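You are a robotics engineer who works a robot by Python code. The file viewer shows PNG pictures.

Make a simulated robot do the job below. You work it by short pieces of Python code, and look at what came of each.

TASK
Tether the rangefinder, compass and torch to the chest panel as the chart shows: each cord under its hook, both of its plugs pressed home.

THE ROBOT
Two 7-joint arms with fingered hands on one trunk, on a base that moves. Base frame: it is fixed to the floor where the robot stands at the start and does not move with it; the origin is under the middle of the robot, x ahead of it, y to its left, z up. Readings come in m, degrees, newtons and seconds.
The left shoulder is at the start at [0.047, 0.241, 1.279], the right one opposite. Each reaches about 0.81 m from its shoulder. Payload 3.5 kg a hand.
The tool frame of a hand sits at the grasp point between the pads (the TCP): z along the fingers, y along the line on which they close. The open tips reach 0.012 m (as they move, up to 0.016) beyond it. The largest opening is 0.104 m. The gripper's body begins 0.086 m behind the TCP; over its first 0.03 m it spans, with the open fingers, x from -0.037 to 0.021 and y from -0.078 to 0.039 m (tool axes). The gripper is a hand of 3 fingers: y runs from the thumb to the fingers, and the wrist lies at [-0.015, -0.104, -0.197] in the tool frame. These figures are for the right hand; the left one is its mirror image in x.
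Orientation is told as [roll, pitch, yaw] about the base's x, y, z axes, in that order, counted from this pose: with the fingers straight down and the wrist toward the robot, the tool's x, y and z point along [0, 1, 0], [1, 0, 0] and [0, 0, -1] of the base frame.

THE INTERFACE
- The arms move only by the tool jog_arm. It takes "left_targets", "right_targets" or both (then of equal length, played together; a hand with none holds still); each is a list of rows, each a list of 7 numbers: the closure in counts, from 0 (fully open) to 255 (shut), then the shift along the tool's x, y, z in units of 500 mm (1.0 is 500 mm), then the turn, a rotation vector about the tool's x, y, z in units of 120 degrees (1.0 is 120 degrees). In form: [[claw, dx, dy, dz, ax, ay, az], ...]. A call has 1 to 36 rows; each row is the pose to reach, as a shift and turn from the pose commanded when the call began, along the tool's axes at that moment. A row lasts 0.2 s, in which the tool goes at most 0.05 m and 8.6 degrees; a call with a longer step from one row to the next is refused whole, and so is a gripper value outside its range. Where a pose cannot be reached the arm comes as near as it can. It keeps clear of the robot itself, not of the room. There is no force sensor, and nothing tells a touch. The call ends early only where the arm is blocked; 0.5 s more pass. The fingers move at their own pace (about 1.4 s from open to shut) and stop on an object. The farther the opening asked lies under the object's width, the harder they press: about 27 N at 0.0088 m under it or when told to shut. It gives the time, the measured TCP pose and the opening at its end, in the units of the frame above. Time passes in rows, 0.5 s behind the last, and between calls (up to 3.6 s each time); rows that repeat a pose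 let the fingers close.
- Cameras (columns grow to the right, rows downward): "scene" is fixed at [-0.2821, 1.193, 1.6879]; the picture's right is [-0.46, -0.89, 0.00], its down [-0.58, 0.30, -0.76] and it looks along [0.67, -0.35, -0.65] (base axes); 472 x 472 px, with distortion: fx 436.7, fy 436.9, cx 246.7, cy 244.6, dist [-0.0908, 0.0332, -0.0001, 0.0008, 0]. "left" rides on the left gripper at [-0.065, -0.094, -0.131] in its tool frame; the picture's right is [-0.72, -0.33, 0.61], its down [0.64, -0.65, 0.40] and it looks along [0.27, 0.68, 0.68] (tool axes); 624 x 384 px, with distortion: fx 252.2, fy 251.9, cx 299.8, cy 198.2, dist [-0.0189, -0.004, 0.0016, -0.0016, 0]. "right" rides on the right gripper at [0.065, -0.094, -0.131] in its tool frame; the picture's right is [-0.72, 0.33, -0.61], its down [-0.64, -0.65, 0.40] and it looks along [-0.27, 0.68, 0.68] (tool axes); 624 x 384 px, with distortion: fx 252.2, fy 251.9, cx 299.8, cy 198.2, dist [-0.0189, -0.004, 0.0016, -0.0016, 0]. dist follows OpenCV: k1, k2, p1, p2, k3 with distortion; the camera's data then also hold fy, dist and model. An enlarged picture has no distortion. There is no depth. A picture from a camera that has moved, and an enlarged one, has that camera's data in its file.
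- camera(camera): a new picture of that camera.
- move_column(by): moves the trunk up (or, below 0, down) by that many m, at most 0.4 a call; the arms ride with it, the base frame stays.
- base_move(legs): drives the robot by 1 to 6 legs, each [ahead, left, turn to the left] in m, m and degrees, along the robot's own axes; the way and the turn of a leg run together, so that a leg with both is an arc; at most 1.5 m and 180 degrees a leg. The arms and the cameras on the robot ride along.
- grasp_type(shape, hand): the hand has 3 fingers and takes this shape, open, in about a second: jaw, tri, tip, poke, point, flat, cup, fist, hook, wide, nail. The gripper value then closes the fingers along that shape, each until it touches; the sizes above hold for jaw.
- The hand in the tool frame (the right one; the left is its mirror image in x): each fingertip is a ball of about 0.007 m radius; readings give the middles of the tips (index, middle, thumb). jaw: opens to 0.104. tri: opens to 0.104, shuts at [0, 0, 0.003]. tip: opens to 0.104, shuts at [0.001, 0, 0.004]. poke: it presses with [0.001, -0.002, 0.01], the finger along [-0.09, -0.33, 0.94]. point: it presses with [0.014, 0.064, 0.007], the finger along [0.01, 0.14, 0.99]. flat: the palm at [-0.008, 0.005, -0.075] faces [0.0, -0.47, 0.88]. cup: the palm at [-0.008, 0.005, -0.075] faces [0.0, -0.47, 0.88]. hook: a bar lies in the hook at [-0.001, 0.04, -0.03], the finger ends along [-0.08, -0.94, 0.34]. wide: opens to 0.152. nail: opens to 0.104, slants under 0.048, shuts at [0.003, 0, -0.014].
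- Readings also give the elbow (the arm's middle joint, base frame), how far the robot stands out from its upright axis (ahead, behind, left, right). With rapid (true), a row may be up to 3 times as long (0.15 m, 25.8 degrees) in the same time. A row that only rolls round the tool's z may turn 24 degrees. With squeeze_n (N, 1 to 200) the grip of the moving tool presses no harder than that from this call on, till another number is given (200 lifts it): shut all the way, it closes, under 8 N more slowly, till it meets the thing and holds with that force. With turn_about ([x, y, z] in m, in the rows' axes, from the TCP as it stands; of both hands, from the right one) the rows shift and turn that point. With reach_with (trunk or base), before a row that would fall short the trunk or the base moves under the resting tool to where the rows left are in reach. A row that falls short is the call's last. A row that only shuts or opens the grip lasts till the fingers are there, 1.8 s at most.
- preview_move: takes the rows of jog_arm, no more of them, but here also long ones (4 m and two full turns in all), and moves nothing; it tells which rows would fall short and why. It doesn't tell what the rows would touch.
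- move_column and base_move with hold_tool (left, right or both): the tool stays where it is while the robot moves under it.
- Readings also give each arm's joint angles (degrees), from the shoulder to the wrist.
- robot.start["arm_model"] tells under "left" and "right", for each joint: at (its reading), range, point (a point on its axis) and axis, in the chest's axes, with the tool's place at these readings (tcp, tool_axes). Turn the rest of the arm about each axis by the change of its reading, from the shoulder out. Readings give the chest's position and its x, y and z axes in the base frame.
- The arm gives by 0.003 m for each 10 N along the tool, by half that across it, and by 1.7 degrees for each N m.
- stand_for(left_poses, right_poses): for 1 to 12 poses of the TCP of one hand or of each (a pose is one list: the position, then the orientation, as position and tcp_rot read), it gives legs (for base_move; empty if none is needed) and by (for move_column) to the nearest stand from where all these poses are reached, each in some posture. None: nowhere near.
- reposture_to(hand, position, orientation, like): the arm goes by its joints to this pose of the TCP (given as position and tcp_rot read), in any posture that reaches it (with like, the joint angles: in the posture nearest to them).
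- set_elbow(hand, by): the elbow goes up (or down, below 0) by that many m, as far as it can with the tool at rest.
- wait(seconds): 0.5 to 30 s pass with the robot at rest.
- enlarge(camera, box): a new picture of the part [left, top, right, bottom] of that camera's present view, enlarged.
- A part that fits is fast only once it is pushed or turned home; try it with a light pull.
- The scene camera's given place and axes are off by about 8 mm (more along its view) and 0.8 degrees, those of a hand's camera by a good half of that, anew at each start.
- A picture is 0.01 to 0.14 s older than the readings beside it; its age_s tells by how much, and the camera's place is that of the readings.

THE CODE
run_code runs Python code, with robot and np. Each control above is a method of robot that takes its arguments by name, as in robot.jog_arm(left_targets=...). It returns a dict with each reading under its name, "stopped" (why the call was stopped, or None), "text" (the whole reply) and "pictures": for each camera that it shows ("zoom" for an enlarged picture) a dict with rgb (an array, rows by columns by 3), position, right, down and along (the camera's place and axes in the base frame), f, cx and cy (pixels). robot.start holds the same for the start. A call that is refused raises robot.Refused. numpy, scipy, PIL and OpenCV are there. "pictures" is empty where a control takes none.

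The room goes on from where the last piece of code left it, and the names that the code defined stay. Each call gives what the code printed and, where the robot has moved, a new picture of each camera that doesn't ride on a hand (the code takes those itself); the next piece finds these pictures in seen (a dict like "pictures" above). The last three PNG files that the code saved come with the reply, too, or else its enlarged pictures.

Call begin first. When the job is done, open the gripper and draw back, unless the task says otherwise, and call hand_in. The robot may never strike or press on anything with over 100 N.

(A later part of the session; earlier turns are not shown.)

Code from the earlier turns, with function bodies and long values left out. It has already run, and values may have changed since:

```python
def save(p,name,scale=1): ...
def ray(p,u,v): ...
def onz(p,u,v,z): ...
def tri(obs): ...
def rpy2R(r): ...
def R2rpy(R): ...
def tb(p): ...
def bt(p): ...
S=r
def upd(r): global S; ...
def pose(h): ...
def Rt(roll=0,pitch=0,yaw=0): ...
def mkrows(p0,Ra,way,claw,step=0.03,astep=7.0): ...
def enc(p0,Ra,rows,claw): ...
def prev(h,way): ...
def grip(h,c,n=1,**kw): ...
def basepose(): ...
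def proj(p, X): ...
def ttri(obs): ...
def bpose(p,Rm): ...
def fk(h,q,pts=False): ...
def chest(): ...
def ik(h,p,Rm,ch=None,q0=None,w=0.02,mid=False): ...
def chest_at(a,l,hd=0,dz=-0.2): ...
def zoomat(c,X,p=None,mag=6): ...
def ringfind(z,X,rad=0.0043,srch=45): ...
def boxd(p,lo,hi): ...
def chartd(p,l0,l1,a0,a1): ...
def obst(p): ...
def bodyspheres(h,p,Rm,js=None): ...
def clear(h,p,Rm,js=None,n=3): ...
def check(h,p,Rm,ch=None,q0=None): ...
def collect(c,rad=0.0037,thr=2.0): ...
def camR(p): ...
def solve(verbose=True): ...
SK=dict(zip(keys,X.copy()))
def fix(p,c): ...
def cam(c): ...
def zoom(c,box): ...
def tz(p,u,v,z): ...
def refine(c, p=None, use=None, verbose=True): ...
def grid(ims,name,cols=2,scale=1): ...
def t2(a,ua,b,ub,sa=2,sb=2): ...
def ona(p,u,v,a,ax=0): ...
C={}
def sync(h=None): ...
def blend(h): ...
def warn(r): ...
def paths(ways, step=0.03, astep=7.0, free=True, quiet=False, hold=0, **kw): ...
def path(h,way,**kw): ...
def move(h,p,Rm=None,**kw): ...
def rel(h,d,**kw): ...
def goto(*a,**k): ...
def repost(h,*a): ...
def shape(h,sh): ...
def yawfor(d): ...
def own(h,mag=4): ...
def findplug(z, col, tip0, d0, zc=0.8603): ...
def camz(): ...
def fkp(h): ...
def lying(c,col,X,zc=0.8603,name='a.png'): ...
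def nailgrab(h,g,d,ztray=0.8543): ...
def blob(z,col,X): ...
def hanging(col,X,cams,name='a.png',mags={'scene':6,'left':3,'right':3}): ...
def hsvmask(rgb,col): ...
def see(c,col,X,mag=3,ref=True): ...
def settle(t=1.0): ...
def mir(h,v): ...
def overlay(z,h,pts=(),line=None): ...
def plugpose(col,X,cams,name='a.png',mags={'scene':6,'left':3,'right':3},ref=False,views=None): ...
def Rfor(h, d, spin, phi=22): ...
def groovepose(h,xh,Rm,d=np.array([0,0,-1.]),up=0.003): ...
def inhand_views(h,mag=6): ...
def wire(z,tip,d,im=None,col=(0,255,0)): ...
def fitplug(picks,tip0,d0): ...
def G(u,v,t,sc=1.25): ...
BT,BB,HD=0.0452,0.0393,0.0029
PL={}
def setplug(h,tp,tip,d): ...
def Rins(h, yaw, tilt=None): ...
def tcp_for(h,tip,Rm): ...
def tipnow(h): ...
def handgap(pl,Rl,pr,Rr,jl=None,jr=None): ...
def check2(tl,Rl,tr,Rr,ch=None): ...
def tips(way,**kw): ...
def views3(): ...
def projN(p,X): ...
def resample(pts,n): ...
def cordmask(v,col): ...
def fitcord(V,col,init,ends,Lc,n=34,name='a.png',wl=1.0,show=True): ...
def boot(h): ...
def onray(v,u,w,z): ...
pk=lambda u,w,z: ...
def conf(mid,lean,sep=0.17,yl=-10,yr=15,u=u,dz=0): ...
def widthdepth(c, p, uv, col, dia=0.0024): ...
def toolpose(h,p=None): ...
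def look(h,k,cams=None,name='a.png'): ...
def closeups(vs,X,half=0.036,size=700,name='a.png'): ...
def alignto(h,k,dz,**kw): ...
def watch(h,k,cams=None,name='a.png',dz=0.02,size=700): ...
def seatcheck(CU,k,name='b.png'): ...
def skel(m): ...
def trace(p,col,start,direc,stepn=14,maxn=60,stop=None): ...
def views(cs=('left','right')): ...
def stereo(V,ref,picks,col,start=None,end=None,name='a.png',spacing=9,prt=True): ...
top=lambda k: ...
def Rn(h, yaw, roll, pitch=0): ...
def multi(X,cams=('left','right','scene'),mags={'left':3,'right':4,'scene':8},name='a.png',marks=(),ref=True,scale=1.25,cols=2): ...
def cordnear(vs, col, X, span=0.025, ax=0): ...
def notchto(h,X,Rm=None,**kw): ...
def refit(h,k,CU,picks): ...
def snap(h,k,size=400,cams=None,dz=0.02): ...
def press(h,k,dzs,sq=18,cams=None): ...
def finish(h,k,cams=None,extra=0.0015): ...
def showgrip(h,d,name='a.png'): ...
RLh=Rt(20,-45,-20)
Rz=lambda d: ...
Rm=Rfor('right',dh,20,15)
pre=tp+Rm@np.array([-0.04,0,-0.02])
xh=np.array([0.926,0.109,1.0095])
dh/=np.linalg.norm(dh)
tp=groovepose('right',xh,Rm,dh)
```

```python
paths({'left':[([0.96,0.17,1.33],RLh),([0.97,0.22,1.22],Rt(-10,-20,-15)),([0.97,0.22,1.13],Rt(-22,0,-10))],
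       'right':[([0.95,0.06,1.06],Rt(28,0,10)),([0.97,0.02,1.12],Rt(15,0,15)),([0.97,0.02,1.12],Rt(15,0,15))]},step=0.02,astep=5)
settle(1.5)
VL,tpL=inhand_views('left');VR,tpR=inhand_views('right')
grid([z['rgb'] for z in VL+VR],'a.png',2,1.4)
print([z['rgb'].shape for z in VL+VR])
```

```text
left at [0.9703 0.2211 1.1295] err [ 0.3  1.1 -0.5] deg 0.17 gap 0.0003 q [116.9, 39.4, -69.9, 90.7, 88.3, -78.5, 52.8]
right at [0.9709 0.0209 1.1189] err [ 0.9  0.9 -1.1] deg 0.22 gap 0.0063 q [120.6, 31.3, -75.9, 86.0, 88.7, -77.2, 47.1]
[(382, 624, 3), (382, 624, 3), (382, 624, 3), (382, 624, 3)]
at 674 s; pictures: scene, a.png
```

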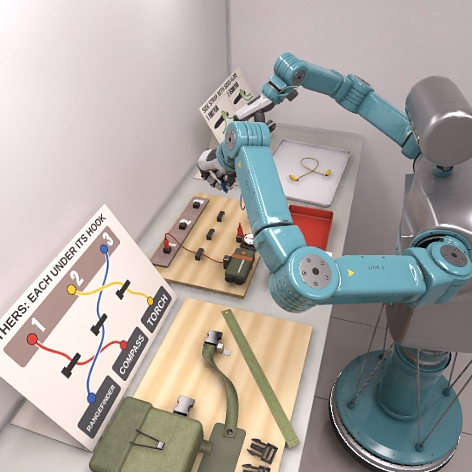

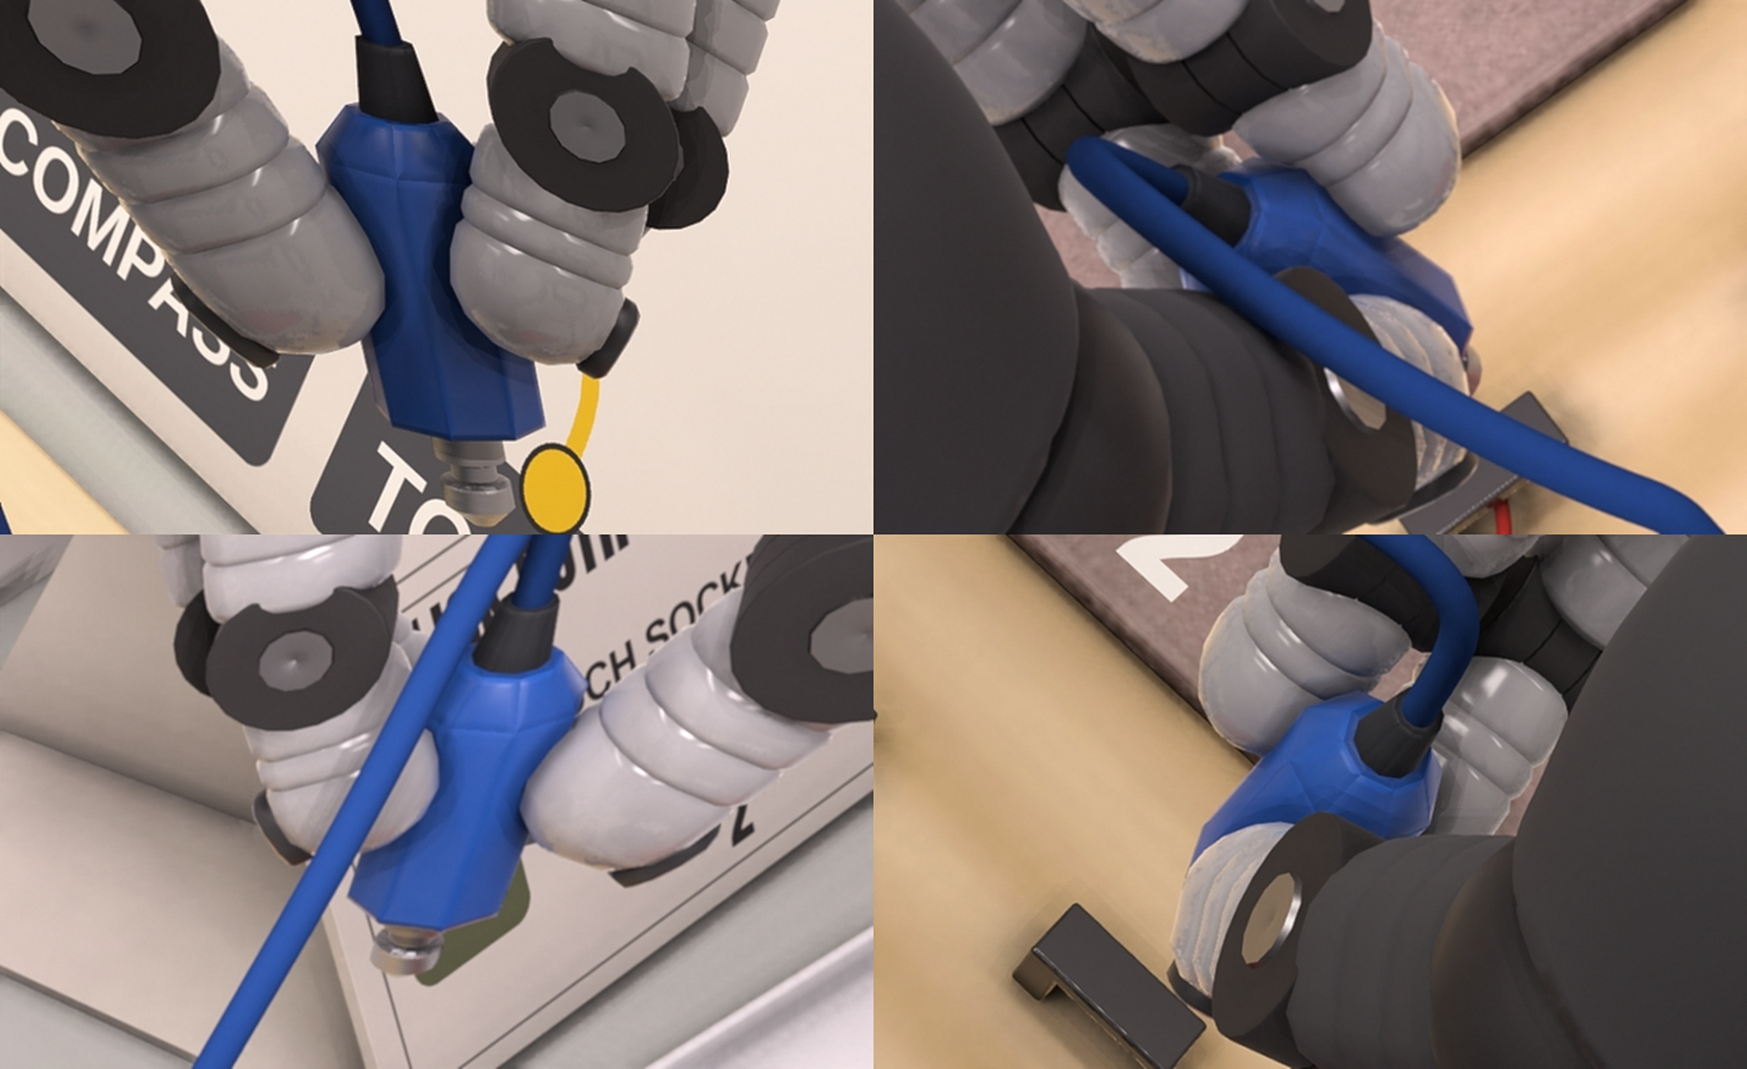

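```python
g=lambda u,v,t:G(u,v,t,1.4)
tip,d=fitplug([(VL[0],BT,g(384,41,0),1),(VL[0],BB,g(398,111,0),1),(VL[0],HD,g(476,493,0),1),(VL[1],BT,g(1186,189,1),1),(VL[1],BB,g(1235,213,1),1)],tpL[0]+tpL[1]@PL['left'][0],tpL[1]@PL['left'][1]);setplug('left',tpL,tip,d)
ims=[wire(z,tip,d) for z in VL]
tip,d=fitplug([(VR[0],BT,g(531,600,2),1),(VR[0],BB,g(513,660,2),1),(VR[0],HD,g(408,945,2),1),(VR[1],BT,g(1417,716,3),1),(VR[1],BB,g(1390,745,3),1)],tpR[0]+tpR[1]@PL['right'][0],tpR[1]@PL['right'][1]);setplug('right',tpR,tip,d)
ims+=[wire(z,tip,d) for z in VR]
grid(ims,'a.png',2,1.1)
```

```text
res px [-0.7 -0.5 -0.2  0.3  0.2  1.3  2.2 -2.7 -2.9  2. ]
left tip in tool [ 0.0019 -0.0048  0.0293] dir in tool [ 0.131  -0.0526  0.99  ] world dir [-0.0929 -0.2353 -0.9675]
res px [ 0.8  2.1 -0.4 -1.9 -0.2  0.3  0.6 -1.8 -0.1  1.5]
right tip in tool [-0.0087 -0.0019  0.0285] dir in tool [-0.286  -0.0245  0.9579] world dir [-0.0129 -0.0329 -0.9994]
at 674 s; pictures: a.png
```

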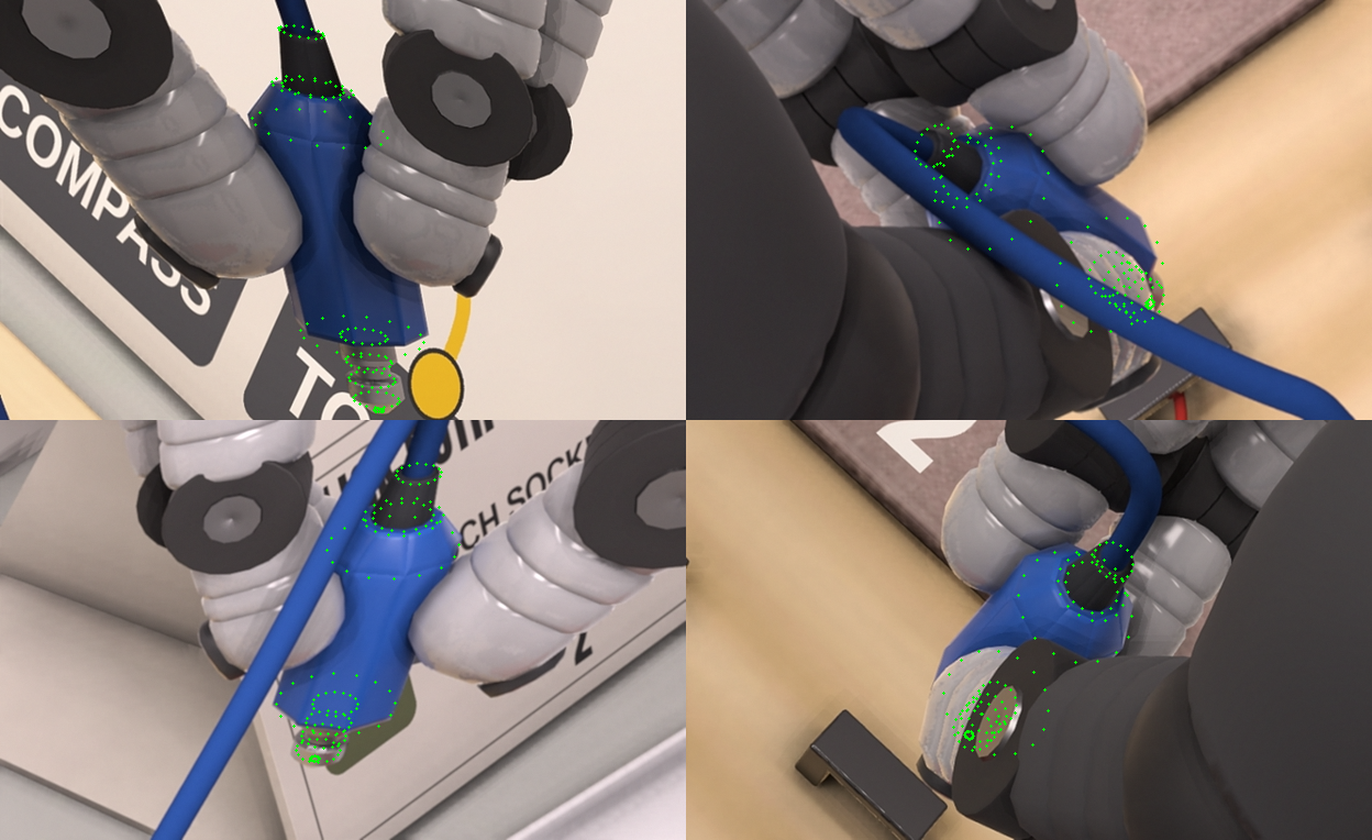

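```python
goto(0.40,0.11)
print(pose('left')[0],pose('right')[0],chest())
for yr in (-5,5,15,25):
    print('yaw',yr);check2([1.07,0.24,1.00],Rt(-10,10,-15),SK['s3']+[0,0,-0.01],Rins('right',yr))
```

```text
base [ 0.3992  0.11   -1.    ]
[0.9881 0.2201 1.1275] [0.9866 0.0205 1.119 ] (array([0.4782, 0.1078, 1.1025]), array([[ 0.9742,  0.0189,  0.225 ],
       [-0.0184,  0.9998, -0.0042],
       [-0.2251,  0.    ,  0.9743]]))
yaw -5
L 0.0 [112.  22. -78.  54.  87. -79.  23.] [(0.088, 'knuck', 'Lchart'), (0.091, 'mid', 'Lchart')] 
R 0.0 [101.  17. -87.  54.  70. -53.  52.] [(0.051, 'knuck', 'wall'), (0.061, 'mid', 'board')] gap (0.18, 'camera', 'camera') dist 0.276
yaw 5
L 0.0 [112.  22. -78.  54.  87. -79.  23.] [(0.088, 'knuck', 'Lchart'), (0.091, 'mid', 'Lchart')] 
R 0.0 [100.  16. -83.  48.  79. -51.  33.] [(0.046, 'knuck', 'wall'), (0.061, 'mid', 'board')] gap (0.193, 'camera', 'camera') dist 0.276
yaw 15
L 0.0 [112.  22. -78.  54.  87. -79.  23.] [(0.088, 'knuck', 'Lchart'), (0.091, 'mid', 'Lchart')] 
R 0.0 [ 99.  13. -78.  38.  89. -53.  11.] [(0.042, 'knuck', 'wall'), (0.058, 'mid', 'wall')] gap (0.207, 'camera', 'camera') dist 0.276
yaw 25
L 0.0 [112.  22. -78.  54.  87. -79.  23.] [(0.088, 'knuck', 'Lchart'), (0.091, 'mid', 'Lchart')] 
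R 0.002 [101.   1. -71.  11.  99. -59. -19.] [(0.04, 'knuck', 'wall'), (0.056, 'mid', 'wall')] gap (0.222, 'camera', 'camera') dist 0.276
at 675 s; pictures: scene
```

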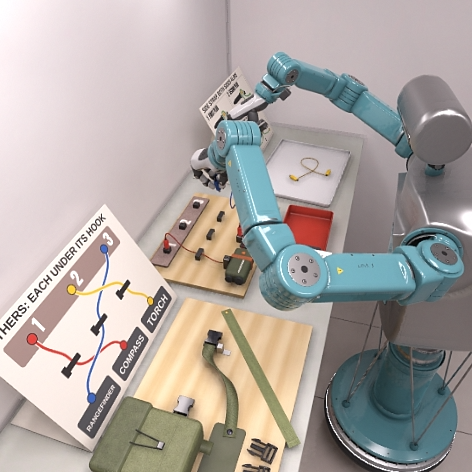

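```python
RR_=Rins('right',-3);RLv=Rt(-10,10,-20)
check2([0.96,0.21,1.01],RLv,SK['s3']+[0,0,0.03],RR_)
tips([([0.97,0.21,1.07],RLv,SK['s3']+[-0.02,0,0.10],RR_),([0.96,0.21,1.01],RLv,SK['s3']+[0,0,0.03],RR_)],step=0.02)
settle(1)
pl=cam('left');pr=cam('right');grid([pl['rgb'],pr['rgb']],'a.png',2,1.4)
```

```text
L 0.0 [113.  34. -76.  90.  88. -83.  42.] [(0.145, 'mid', 'rfd'), (0.166, 'thumb', 'rfd')] 
R 0.0 [105.  16. -85.  52.  74. -56.  47.] [(0.05, 'knuck', 'wall'), (0.065, 'mid', 'wall')] gap (0.135, 'knuck', 'camera') dist 0.292
left at [0.9692 0.2091 1.0371] err [-1.1 -0.5 -0.8] deg 0.39 gap 0.0003 q [111.6, 34.6, -74.8, 91.3, 86.8, -83.4, 43.1]
right at [1.1472 0.0034 0.9526] err [0.6 0.6 0.8] deg 0.22 gap 0.0053 q [103.5, 16.0, -83.0, 51.6, 72.2, -56.6, 46.5]
at 680 s; pictures: scene, a.png
```

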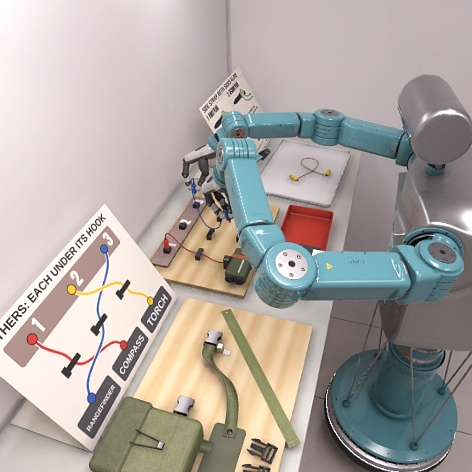

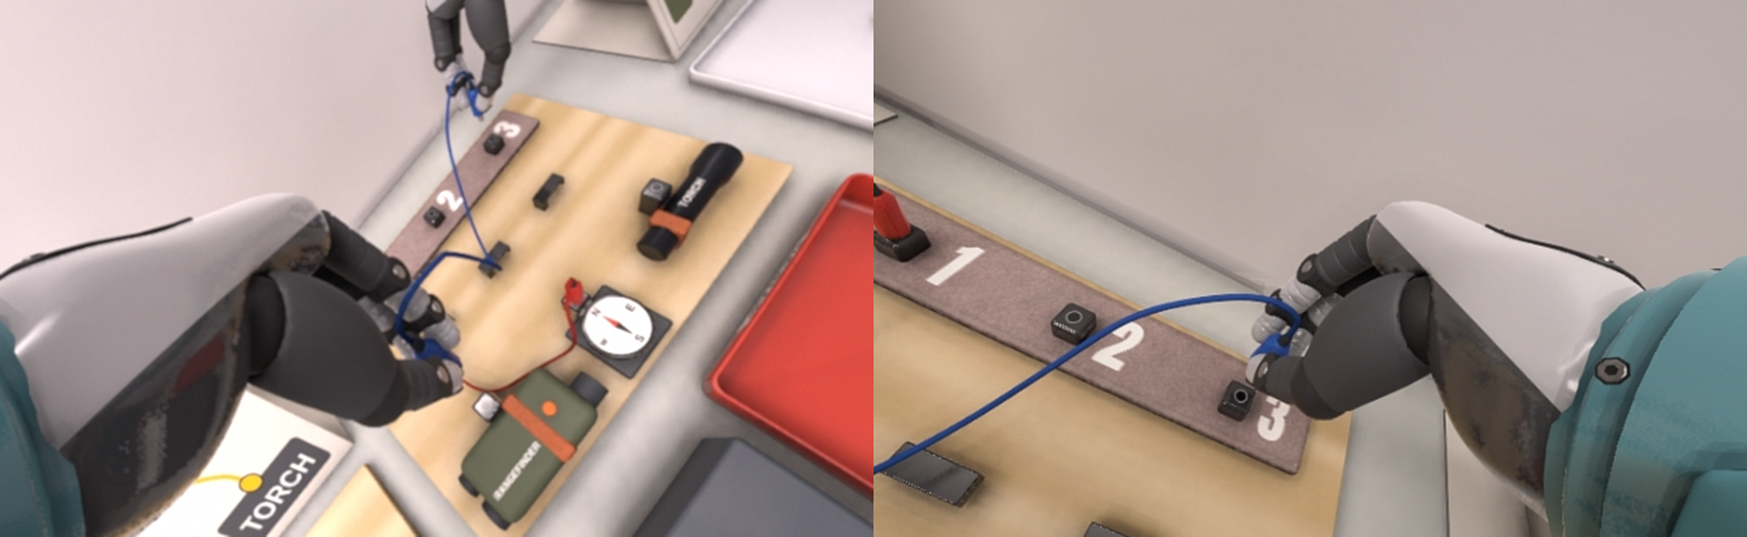

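```python
alignto('right','s3',0.008,step=0.006);settle(1)
CU=watch('right','s3',cams=('left','scene','right'),size=600)
```

```text
right at [1.1485 0.0037 0.9306] err [2.  1.  0.8] deg 0.14 gap 0.0066 q [101.3, 16.3, -83.3, 52.1, 70.7, -54.7, 47.4]
at 683 s; pictures: scene, a.png
```

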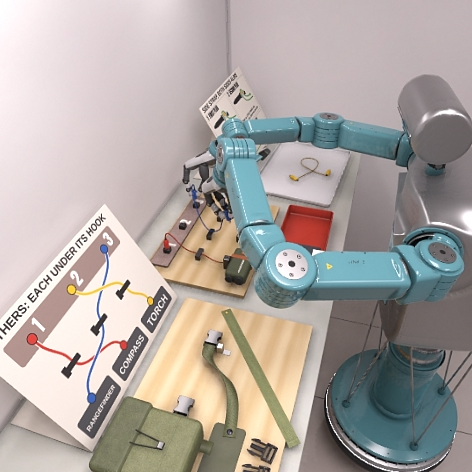

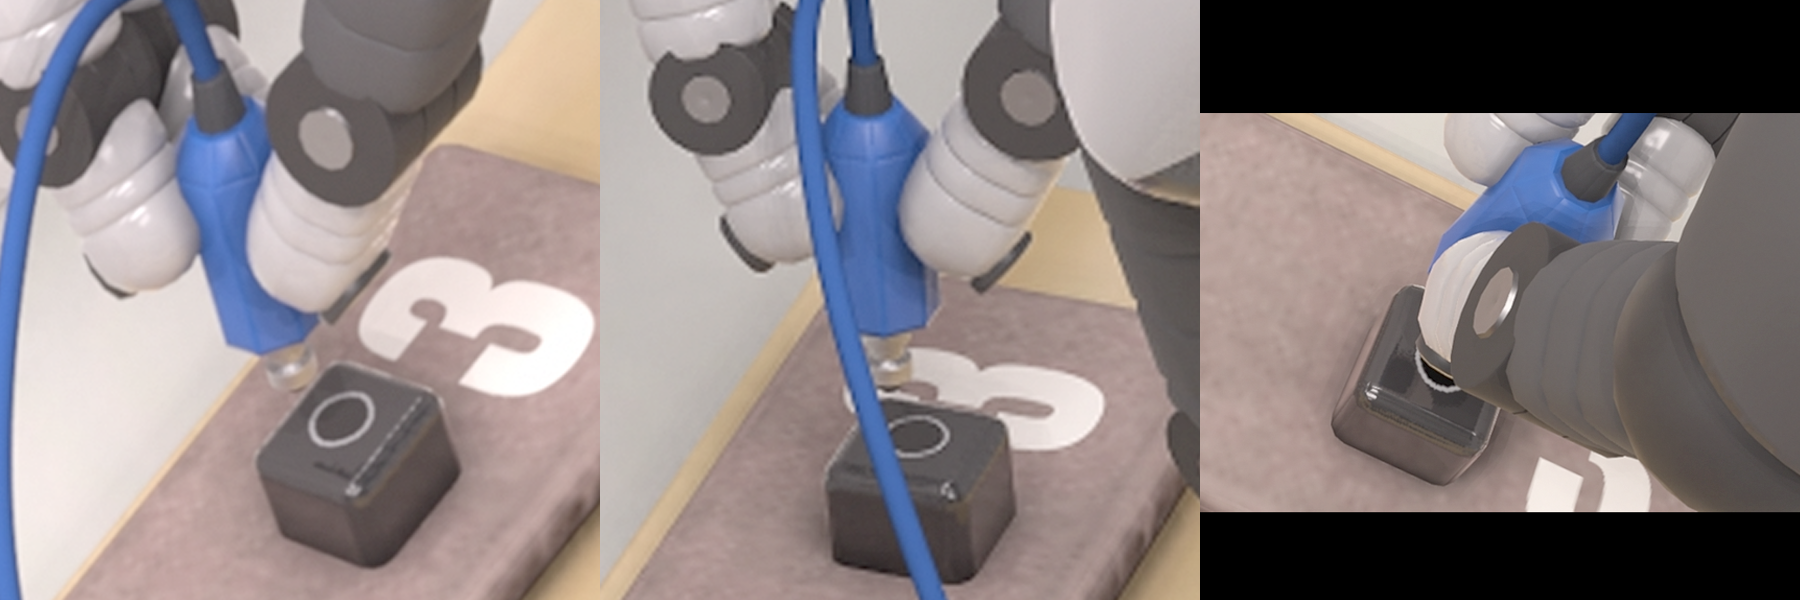

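```python
def anchor(CU,k,rings):
    size=list(CU.values())[0]['rgb'].shape[1]
    for c,uv in rings.items():
        off=size*list(CU).index(c);e=np.array([uv[0]-off,uv[1]])-proj(CU[c],SK[k]);print(c,'ring offset px',np.round(e,1));CU[c]['cx']+=e[0];CU[c]['cy']+=e[1]
anchor(CU,'s3',{'left':(342,419),'scene':(914,436)});print(proj(CU['right'],SK['s3'])+[1200,0])
refit('right','s3',CU,{'left':[(211,75),(221,116),(291,369)],'scene':[(866,62),(869,104),(889,372)],'right':[(1608,154),(1587,178),None]})
```

```text
left ring offset px [0.9 0.5]
scene ring offset px [ 1.4 -0.5]
[1447.8344  362.5885]
res px [-2.  -1.9  0.7  1.9  1.7  1.1 -0.3 -1.3 -0.3  0.6 -1.8 -1.6  1.5  0.9 -2.4  1.1]
right tip in tool [-0.0046 -0.0011  0.0287] dir in tool [-0.2134 -0.0409  0.9761] world dir [-0.0121  0.0756 -0.9971]
tip - socket mm [0.97 3.92 9.05]
at 683 s; pictures: none, as the robot has not moved
```

```python
alignto('right','s3',0.003,step=0.003);settle(1)
CU=watch('right','s3',cams=('left','scene','right'),size=600)
```

```text
right at [1.1464 0.0003 0.9238] err [ 1.2 -0.7 -0.1] deg 0.37 gap 0.0066 q [103.3, 16.0, -87.7, 53.8, 69.4, -55.1, 49.7]
at 685 s; pictures: scene, a.png
```

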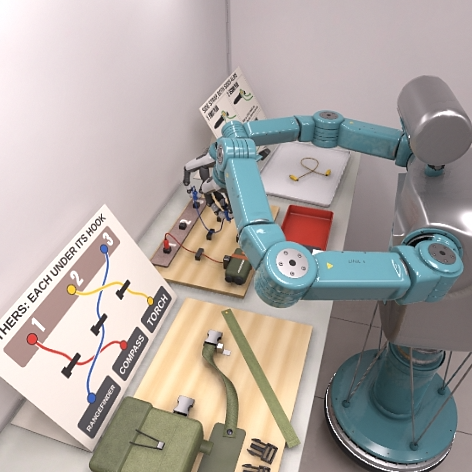

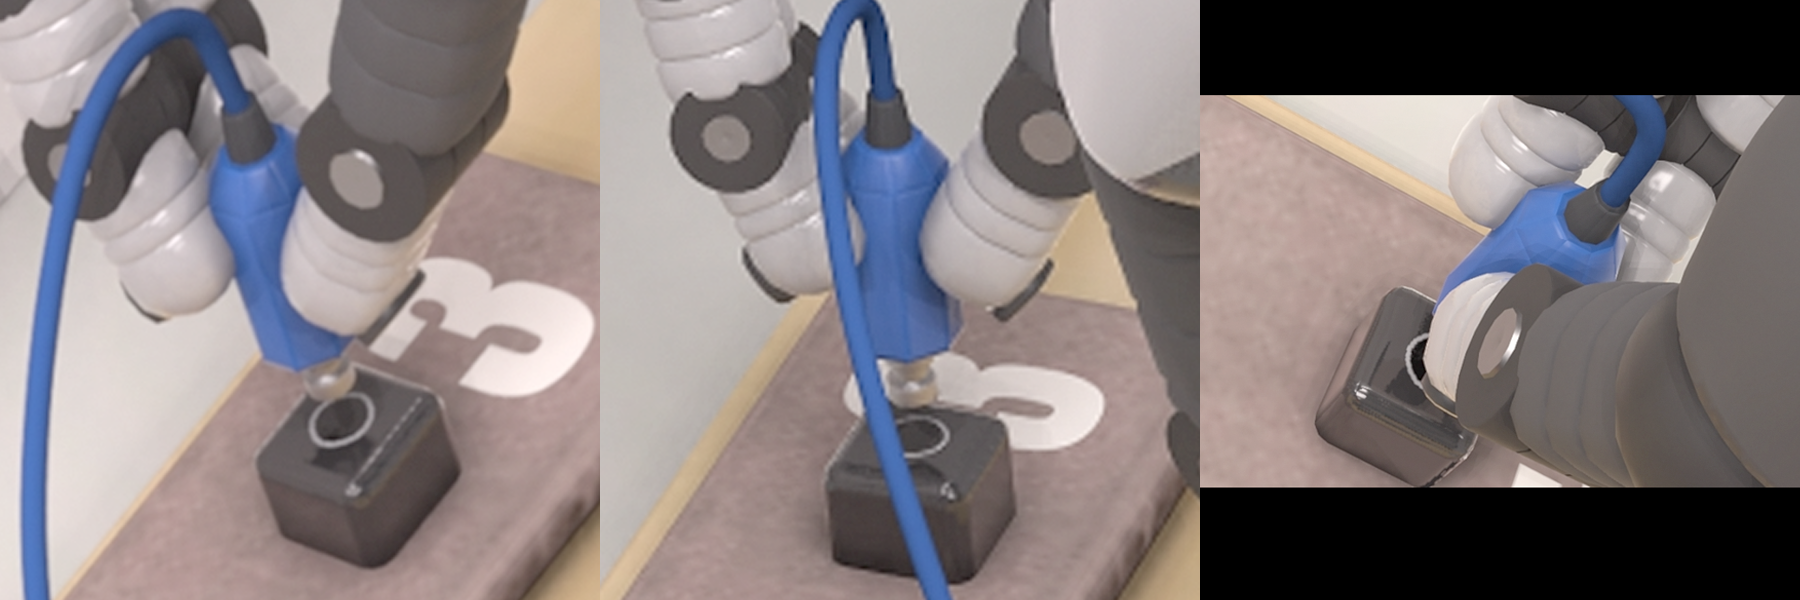

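```python
anchor(CU,'s3',{'left':(342,419),'scene':(914,436)})
refit('right','s3',CU,{'left':[(241,105),(253,148),(330,382)],'scene':[(884,95),(888,135),(911,392)],'right':[(1611,198),(1590,223),None]})
press('right','s3',(0.0,-0.004,-0.008),sq=12,cams=('left','scene'))
```

```text
left ring offset px [1.  0.5]
scene ring offset px [ 1.4 -0.5]
res px [-0.5  0.5  1.1 -0.8  0.3 -0.4  1.6  0.3  1.2  2.4 -0.3  0.3  2.6 -1.  -1.3 -2.5]
right tip in tool [-0.0046 -0.0011  0.0282] dir in tool [-0.1962 -0.043   0.9796] world dir [-0.0012  0.0177 -0.9998]
tip - socket mm [-0.03 -0.11  3.45]
0.0 [ 0.6 -0.5  0.1] [[0.0097, 0.0073, 0.0044], [-0.0082, 0.0064, 0.0038], [0.0006, -0.012, 0.0019]]
-0.004 [ 1.  -0.1  0.5] [[0.0091, 0.0061, 0.0035], [-0.0082, 0.0064, 0.0038], [0.0006, -0.012, 0.0019]]
-0.008 [ 0.7 -0.3  1.3] [[0.0091, 0.0061, 0.0035], [-0.0082, 0.0064, 0.0038], [-0.0008, -0.0126, 0.0019]]
at 688 s; pictures: scene, a.png
```

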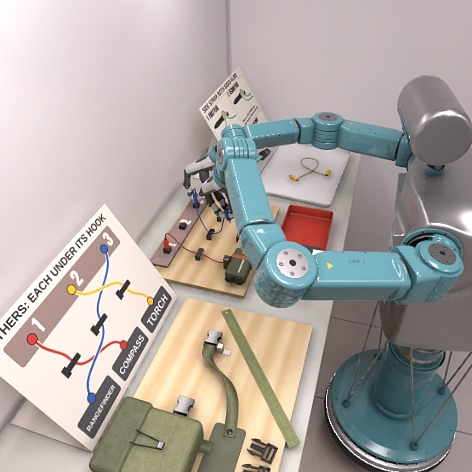

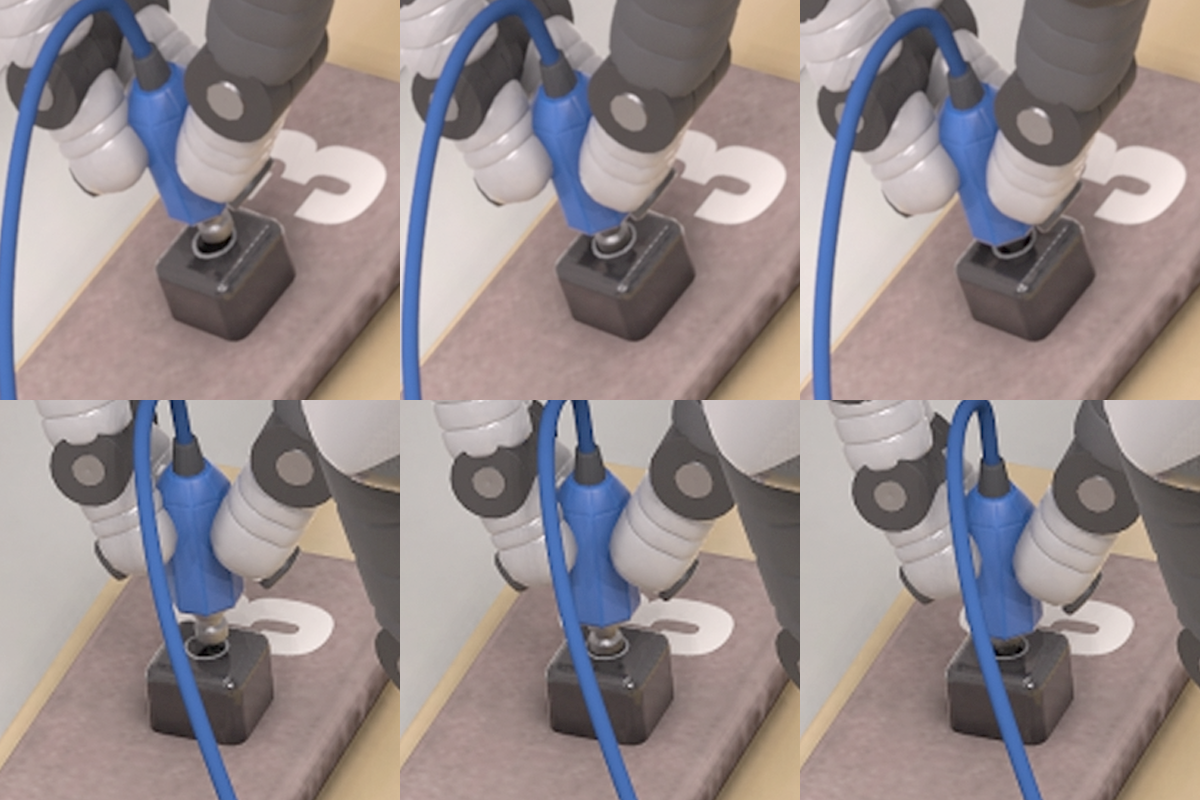

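```python
press('right','s3',(-0.010,-0.0125,-0.0145),sq=18,cams=('left','scene'))
```

```text
-0.01 [ 0.7 -0.5  2.3] [[0.0081, 0.0056, 0.0036], [-0.0098, 0.0071, 0.0028], [-0.0001, -0.0108, 0.0005]]
-0.0125 [ 1.4 -0.9  4.4] [[0.0081, 0.0056, 0.0036], [-0.0098, 0.0071, 0.0028], [-0.0001, -0.0108, 0.0005]]
-0.0145 [ 1.2 -0.8  5. ] [[0.0081, 0.0056, 0.0036], [-0.0098, 0.0071, 0.0028], [-0.0001, -0.0108, 0.0005]]
at 692 s; pictures: scene, a.png
```

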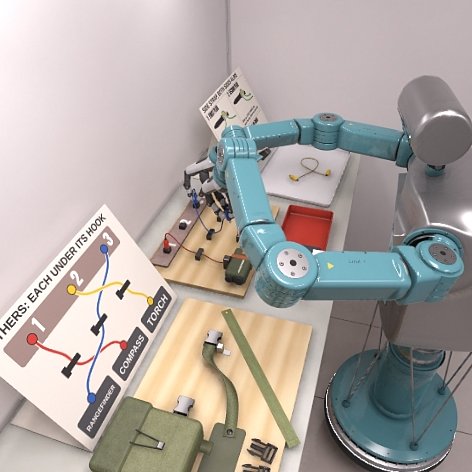

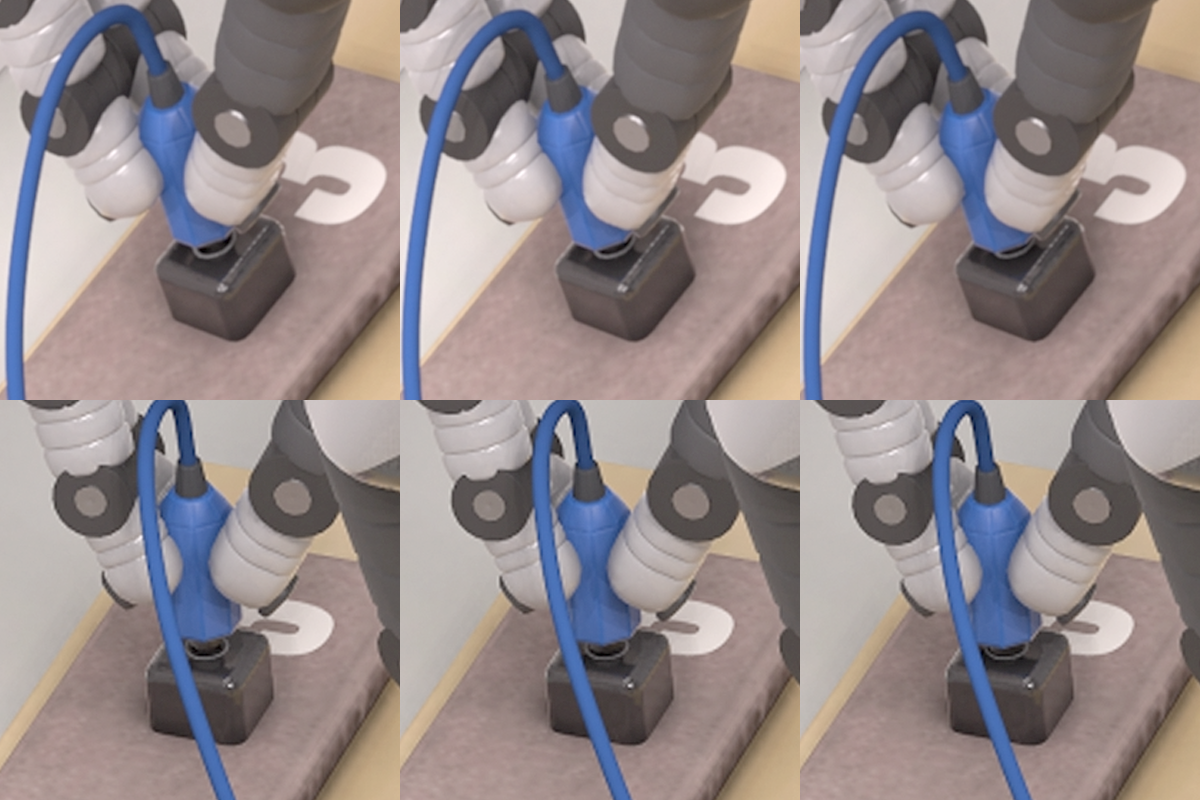

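```python
rows=[]
for dd in ([-0.0015,0,0],[0,0,-0.0012],[0,0,-0.0012]):
    rel('right',dd,step=0.002,free=False,quiet=True);settle(0.5);rows.append(snap('right','s3',cams=('left','scene'),dz=0.01));print(np.round((fkp('right')-C['right'][0])*1000,1),S['right_fingertips'])
grid([r[i] for i in range(2) for r in rows],'a.png',3,1.0)
```

```text
[ 1.4 -1.8  4.7] [[0.0077, 0.0036, 0.0027], [-0.0094, 0.0079, 0.004], [0.0005, -0.0099, 0.002]]
[-2.2 -2.1  3.5] [[0.009, 0.0054, 0.0035], [-0.0114, 0.0014, 0.0011], [0.003, -0.0058, 0.0011]]
[-2.4 -1.8  5.2] [[0.009, 0.0054, 0.0035], [-0.0114, 0.0014, 0.0011], [0.0029, -0.0063, -0.0002]]
at 695 s; pictures: scene, a.png
```

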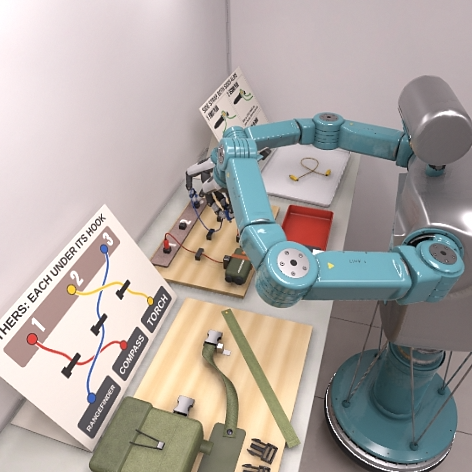

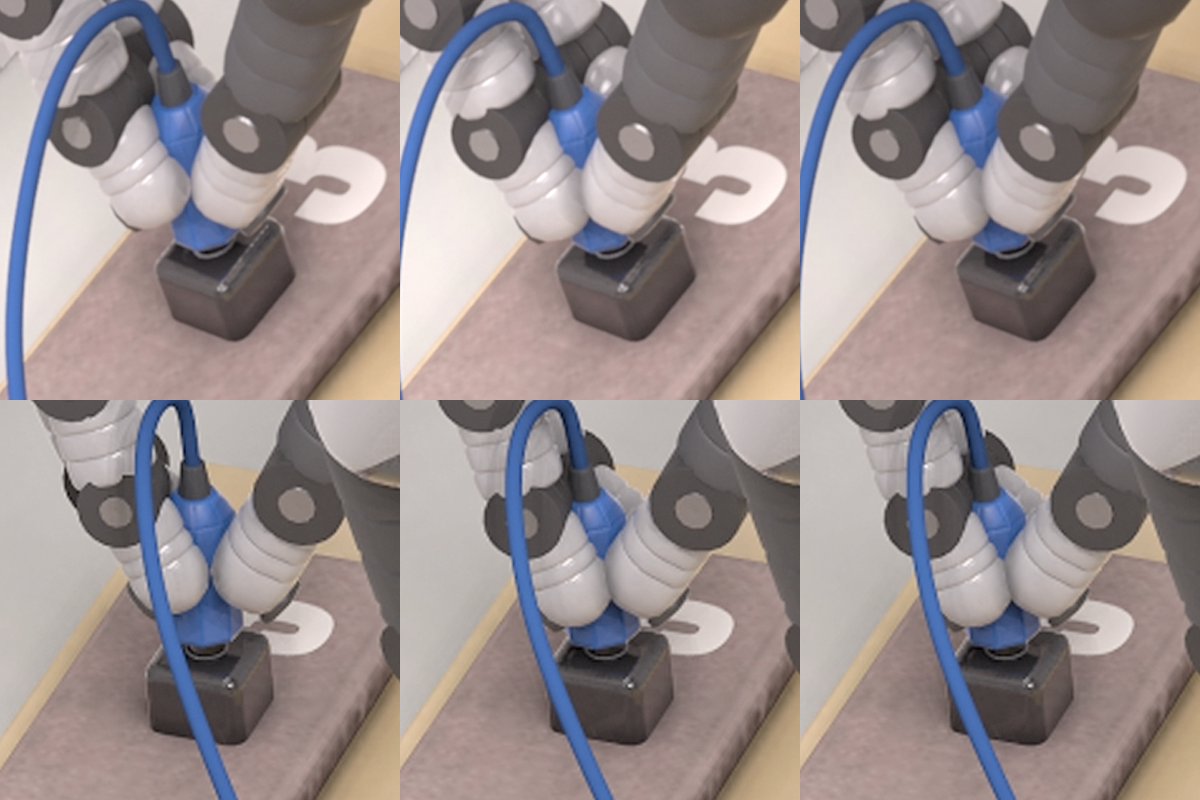

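```python
CU=watch('right','s3',cams=('left','scene','right'),size=600)
```

```text
at 695 s; pictures: a.png
```

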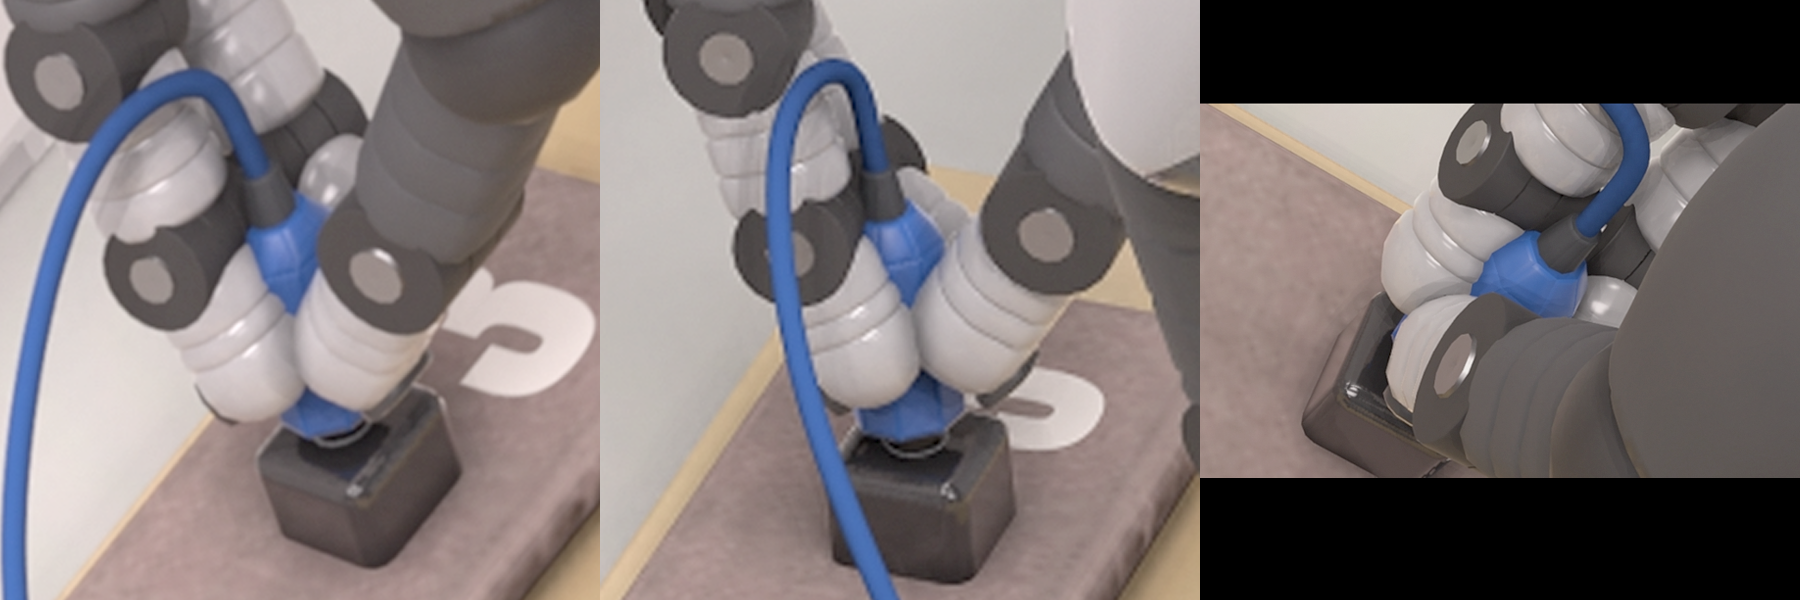

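```python
def boot(CU,k,picks):
    size=list(CU.values())[0]['rgb'].shape[1]
    X,e=ttri([(CU[c],uv[0]-size*list(CU).index(c),uv[1]) for c,uv in picks.items()]);print('boot top - socket mm',np.round((X-SK[k])*1000,1),'(seated: 0,0,35.3)',e);return X
anchor(CU,'s3',{'left':(342,419),'scene':(914,436)})
X=boot(CU,'s3',{'left':(262,178),'scene':(877,175),'right':(1585,233)})
p,R_=pose('right');print('boot in tool',R_.T@(X-p), 'socket in tool',R_.T@(SK['s3']-p))
```

```text
left ring offset px [0.5 0.7]
scene ring offset px [ 1.4 -0.5]
boot top - socket mm [ 2.7 -2.3 35.8] (seated: 0,0,35.3) [0.0001, 0.0001, 0.0002]
boot in tool [ 0.004   0.0073 -0.0184] socket in tool [-0.0008  0.0028  0.0169]
at 695 s; pictures: none, as the robot has not moved
```

```python
rel('right',[-0.0012,0.002,0],step=0.002,free=False,quiet=True);settle(0.5);print(np.round((fkp('right')-C['right'][0])*1000,1),S['right_fingertips'])
CU=watch('right','s3',cams=('left','scene','right'),size=600);seatcheck(CU,'s3')
```

```text
[-1.6 -5.   4.4] [[0.011, 0.0052, 0.0038], [-0.0104, 0.0011, 0.0019], [0.0036, -0.0063, 0.0015]]
at 696 s; pictures: scene, a.png, b.png
```

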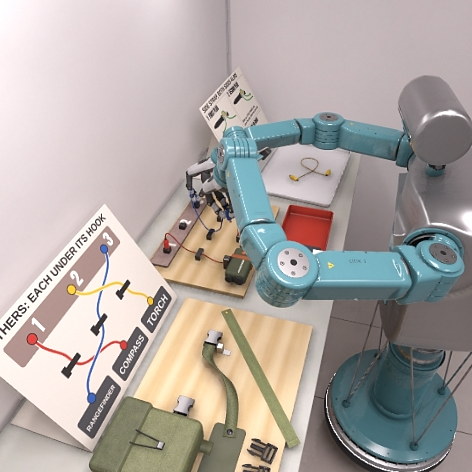

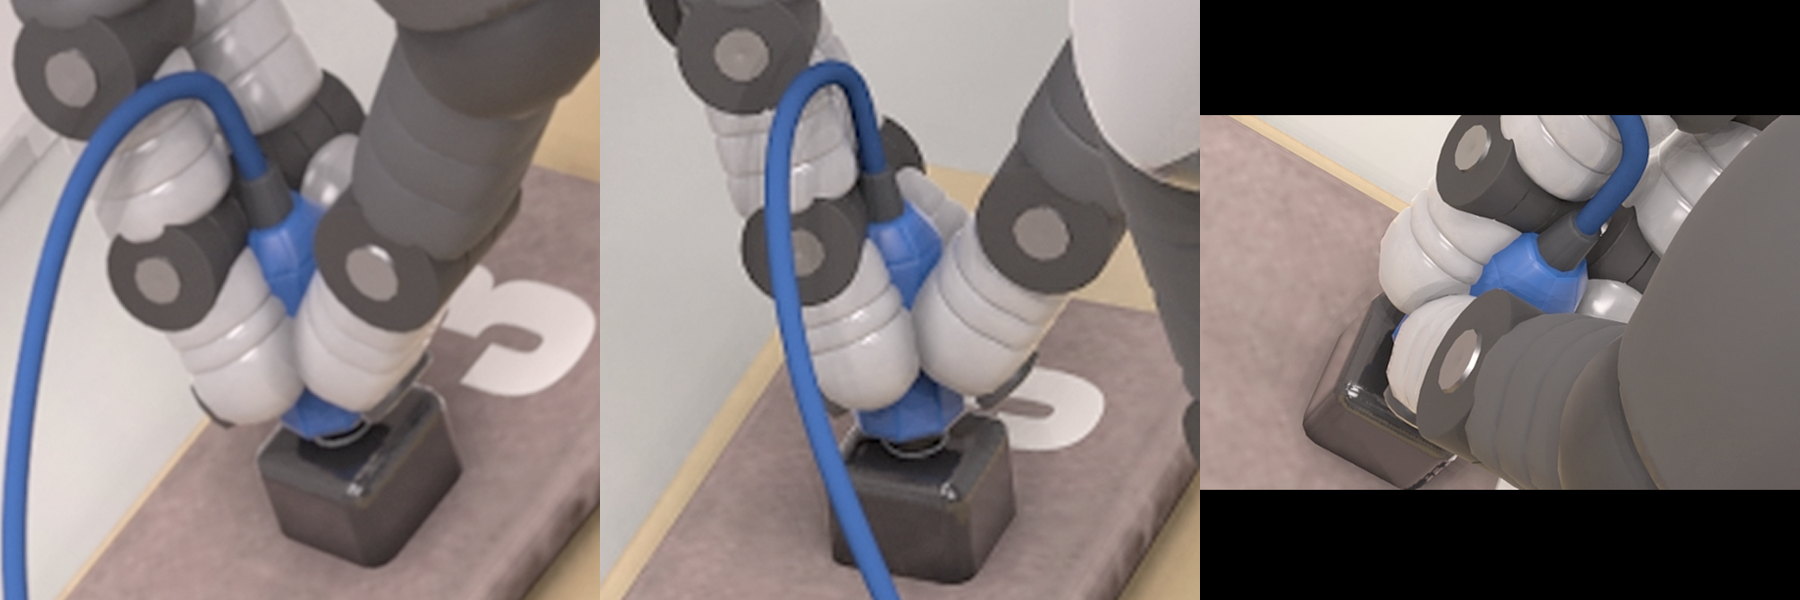

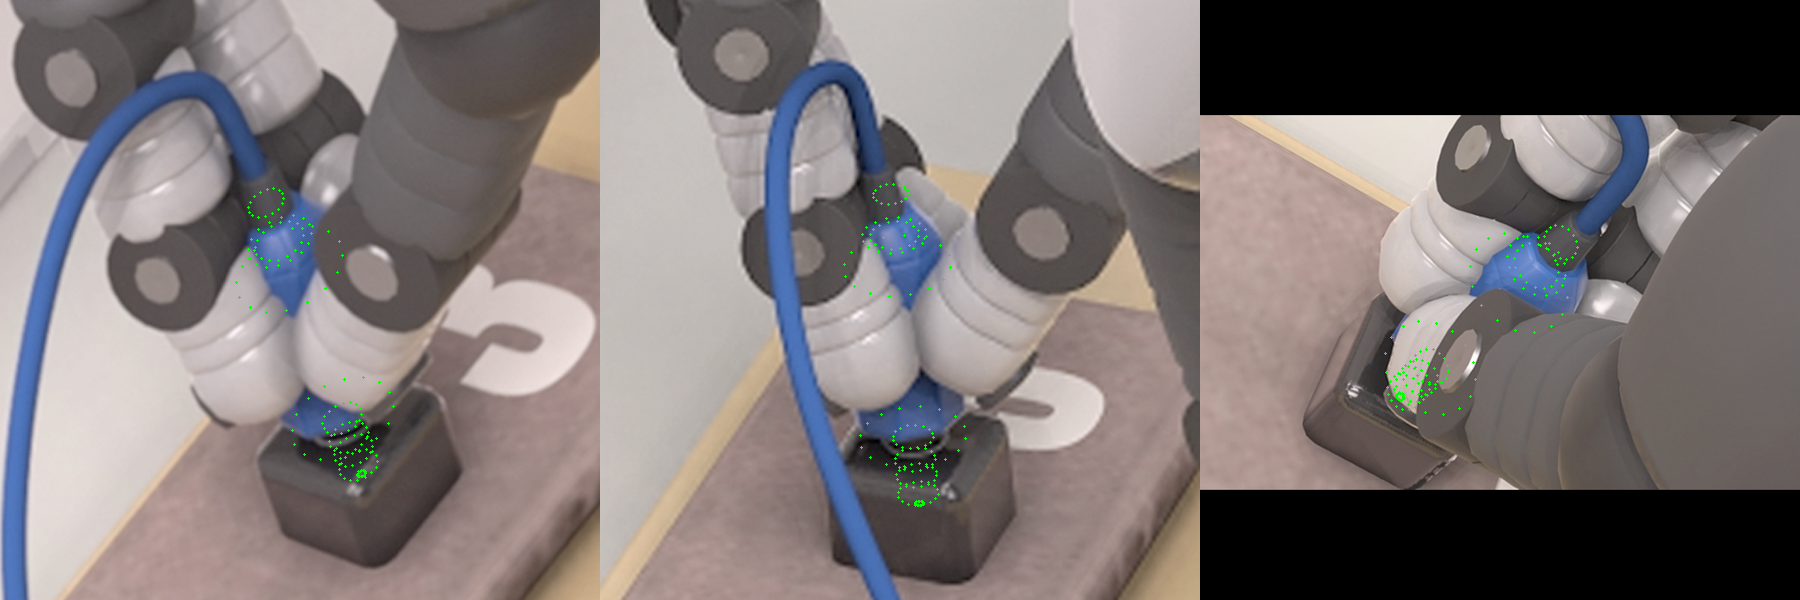

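```python
e=fkp('right')-C['right'][0]
rel('right',[e[0]*0.8,e[1]*0.8,e[2]*0.8],step=0.003,free=False,quiet=True,squeeze_n=3);settle(0.5);print(np.round((fkp('right')-C['right'][0])*1000,1),S['right_fingertips'])
grip('right',195);settle(0.5)
CU=watch('right','s3',cams=('left','scene','right'),size=600);seatcheck(CU,'s3')
```

```text
[ 0.5 -1.5  1.3] [[0.0098, 0.0056, 0.0051], [-0.009, 0.0012, 0.003], [0.0011, -0.0084, 0.0026]]
right gap 0.0244 [[0.0091, 0.0204, 0.0042], [-0.0091, 0.0198, 0.0036], [-0.0004, -0.0221, 0.0034]]
at 700 s; pictures: scene, a.png, b.png
```

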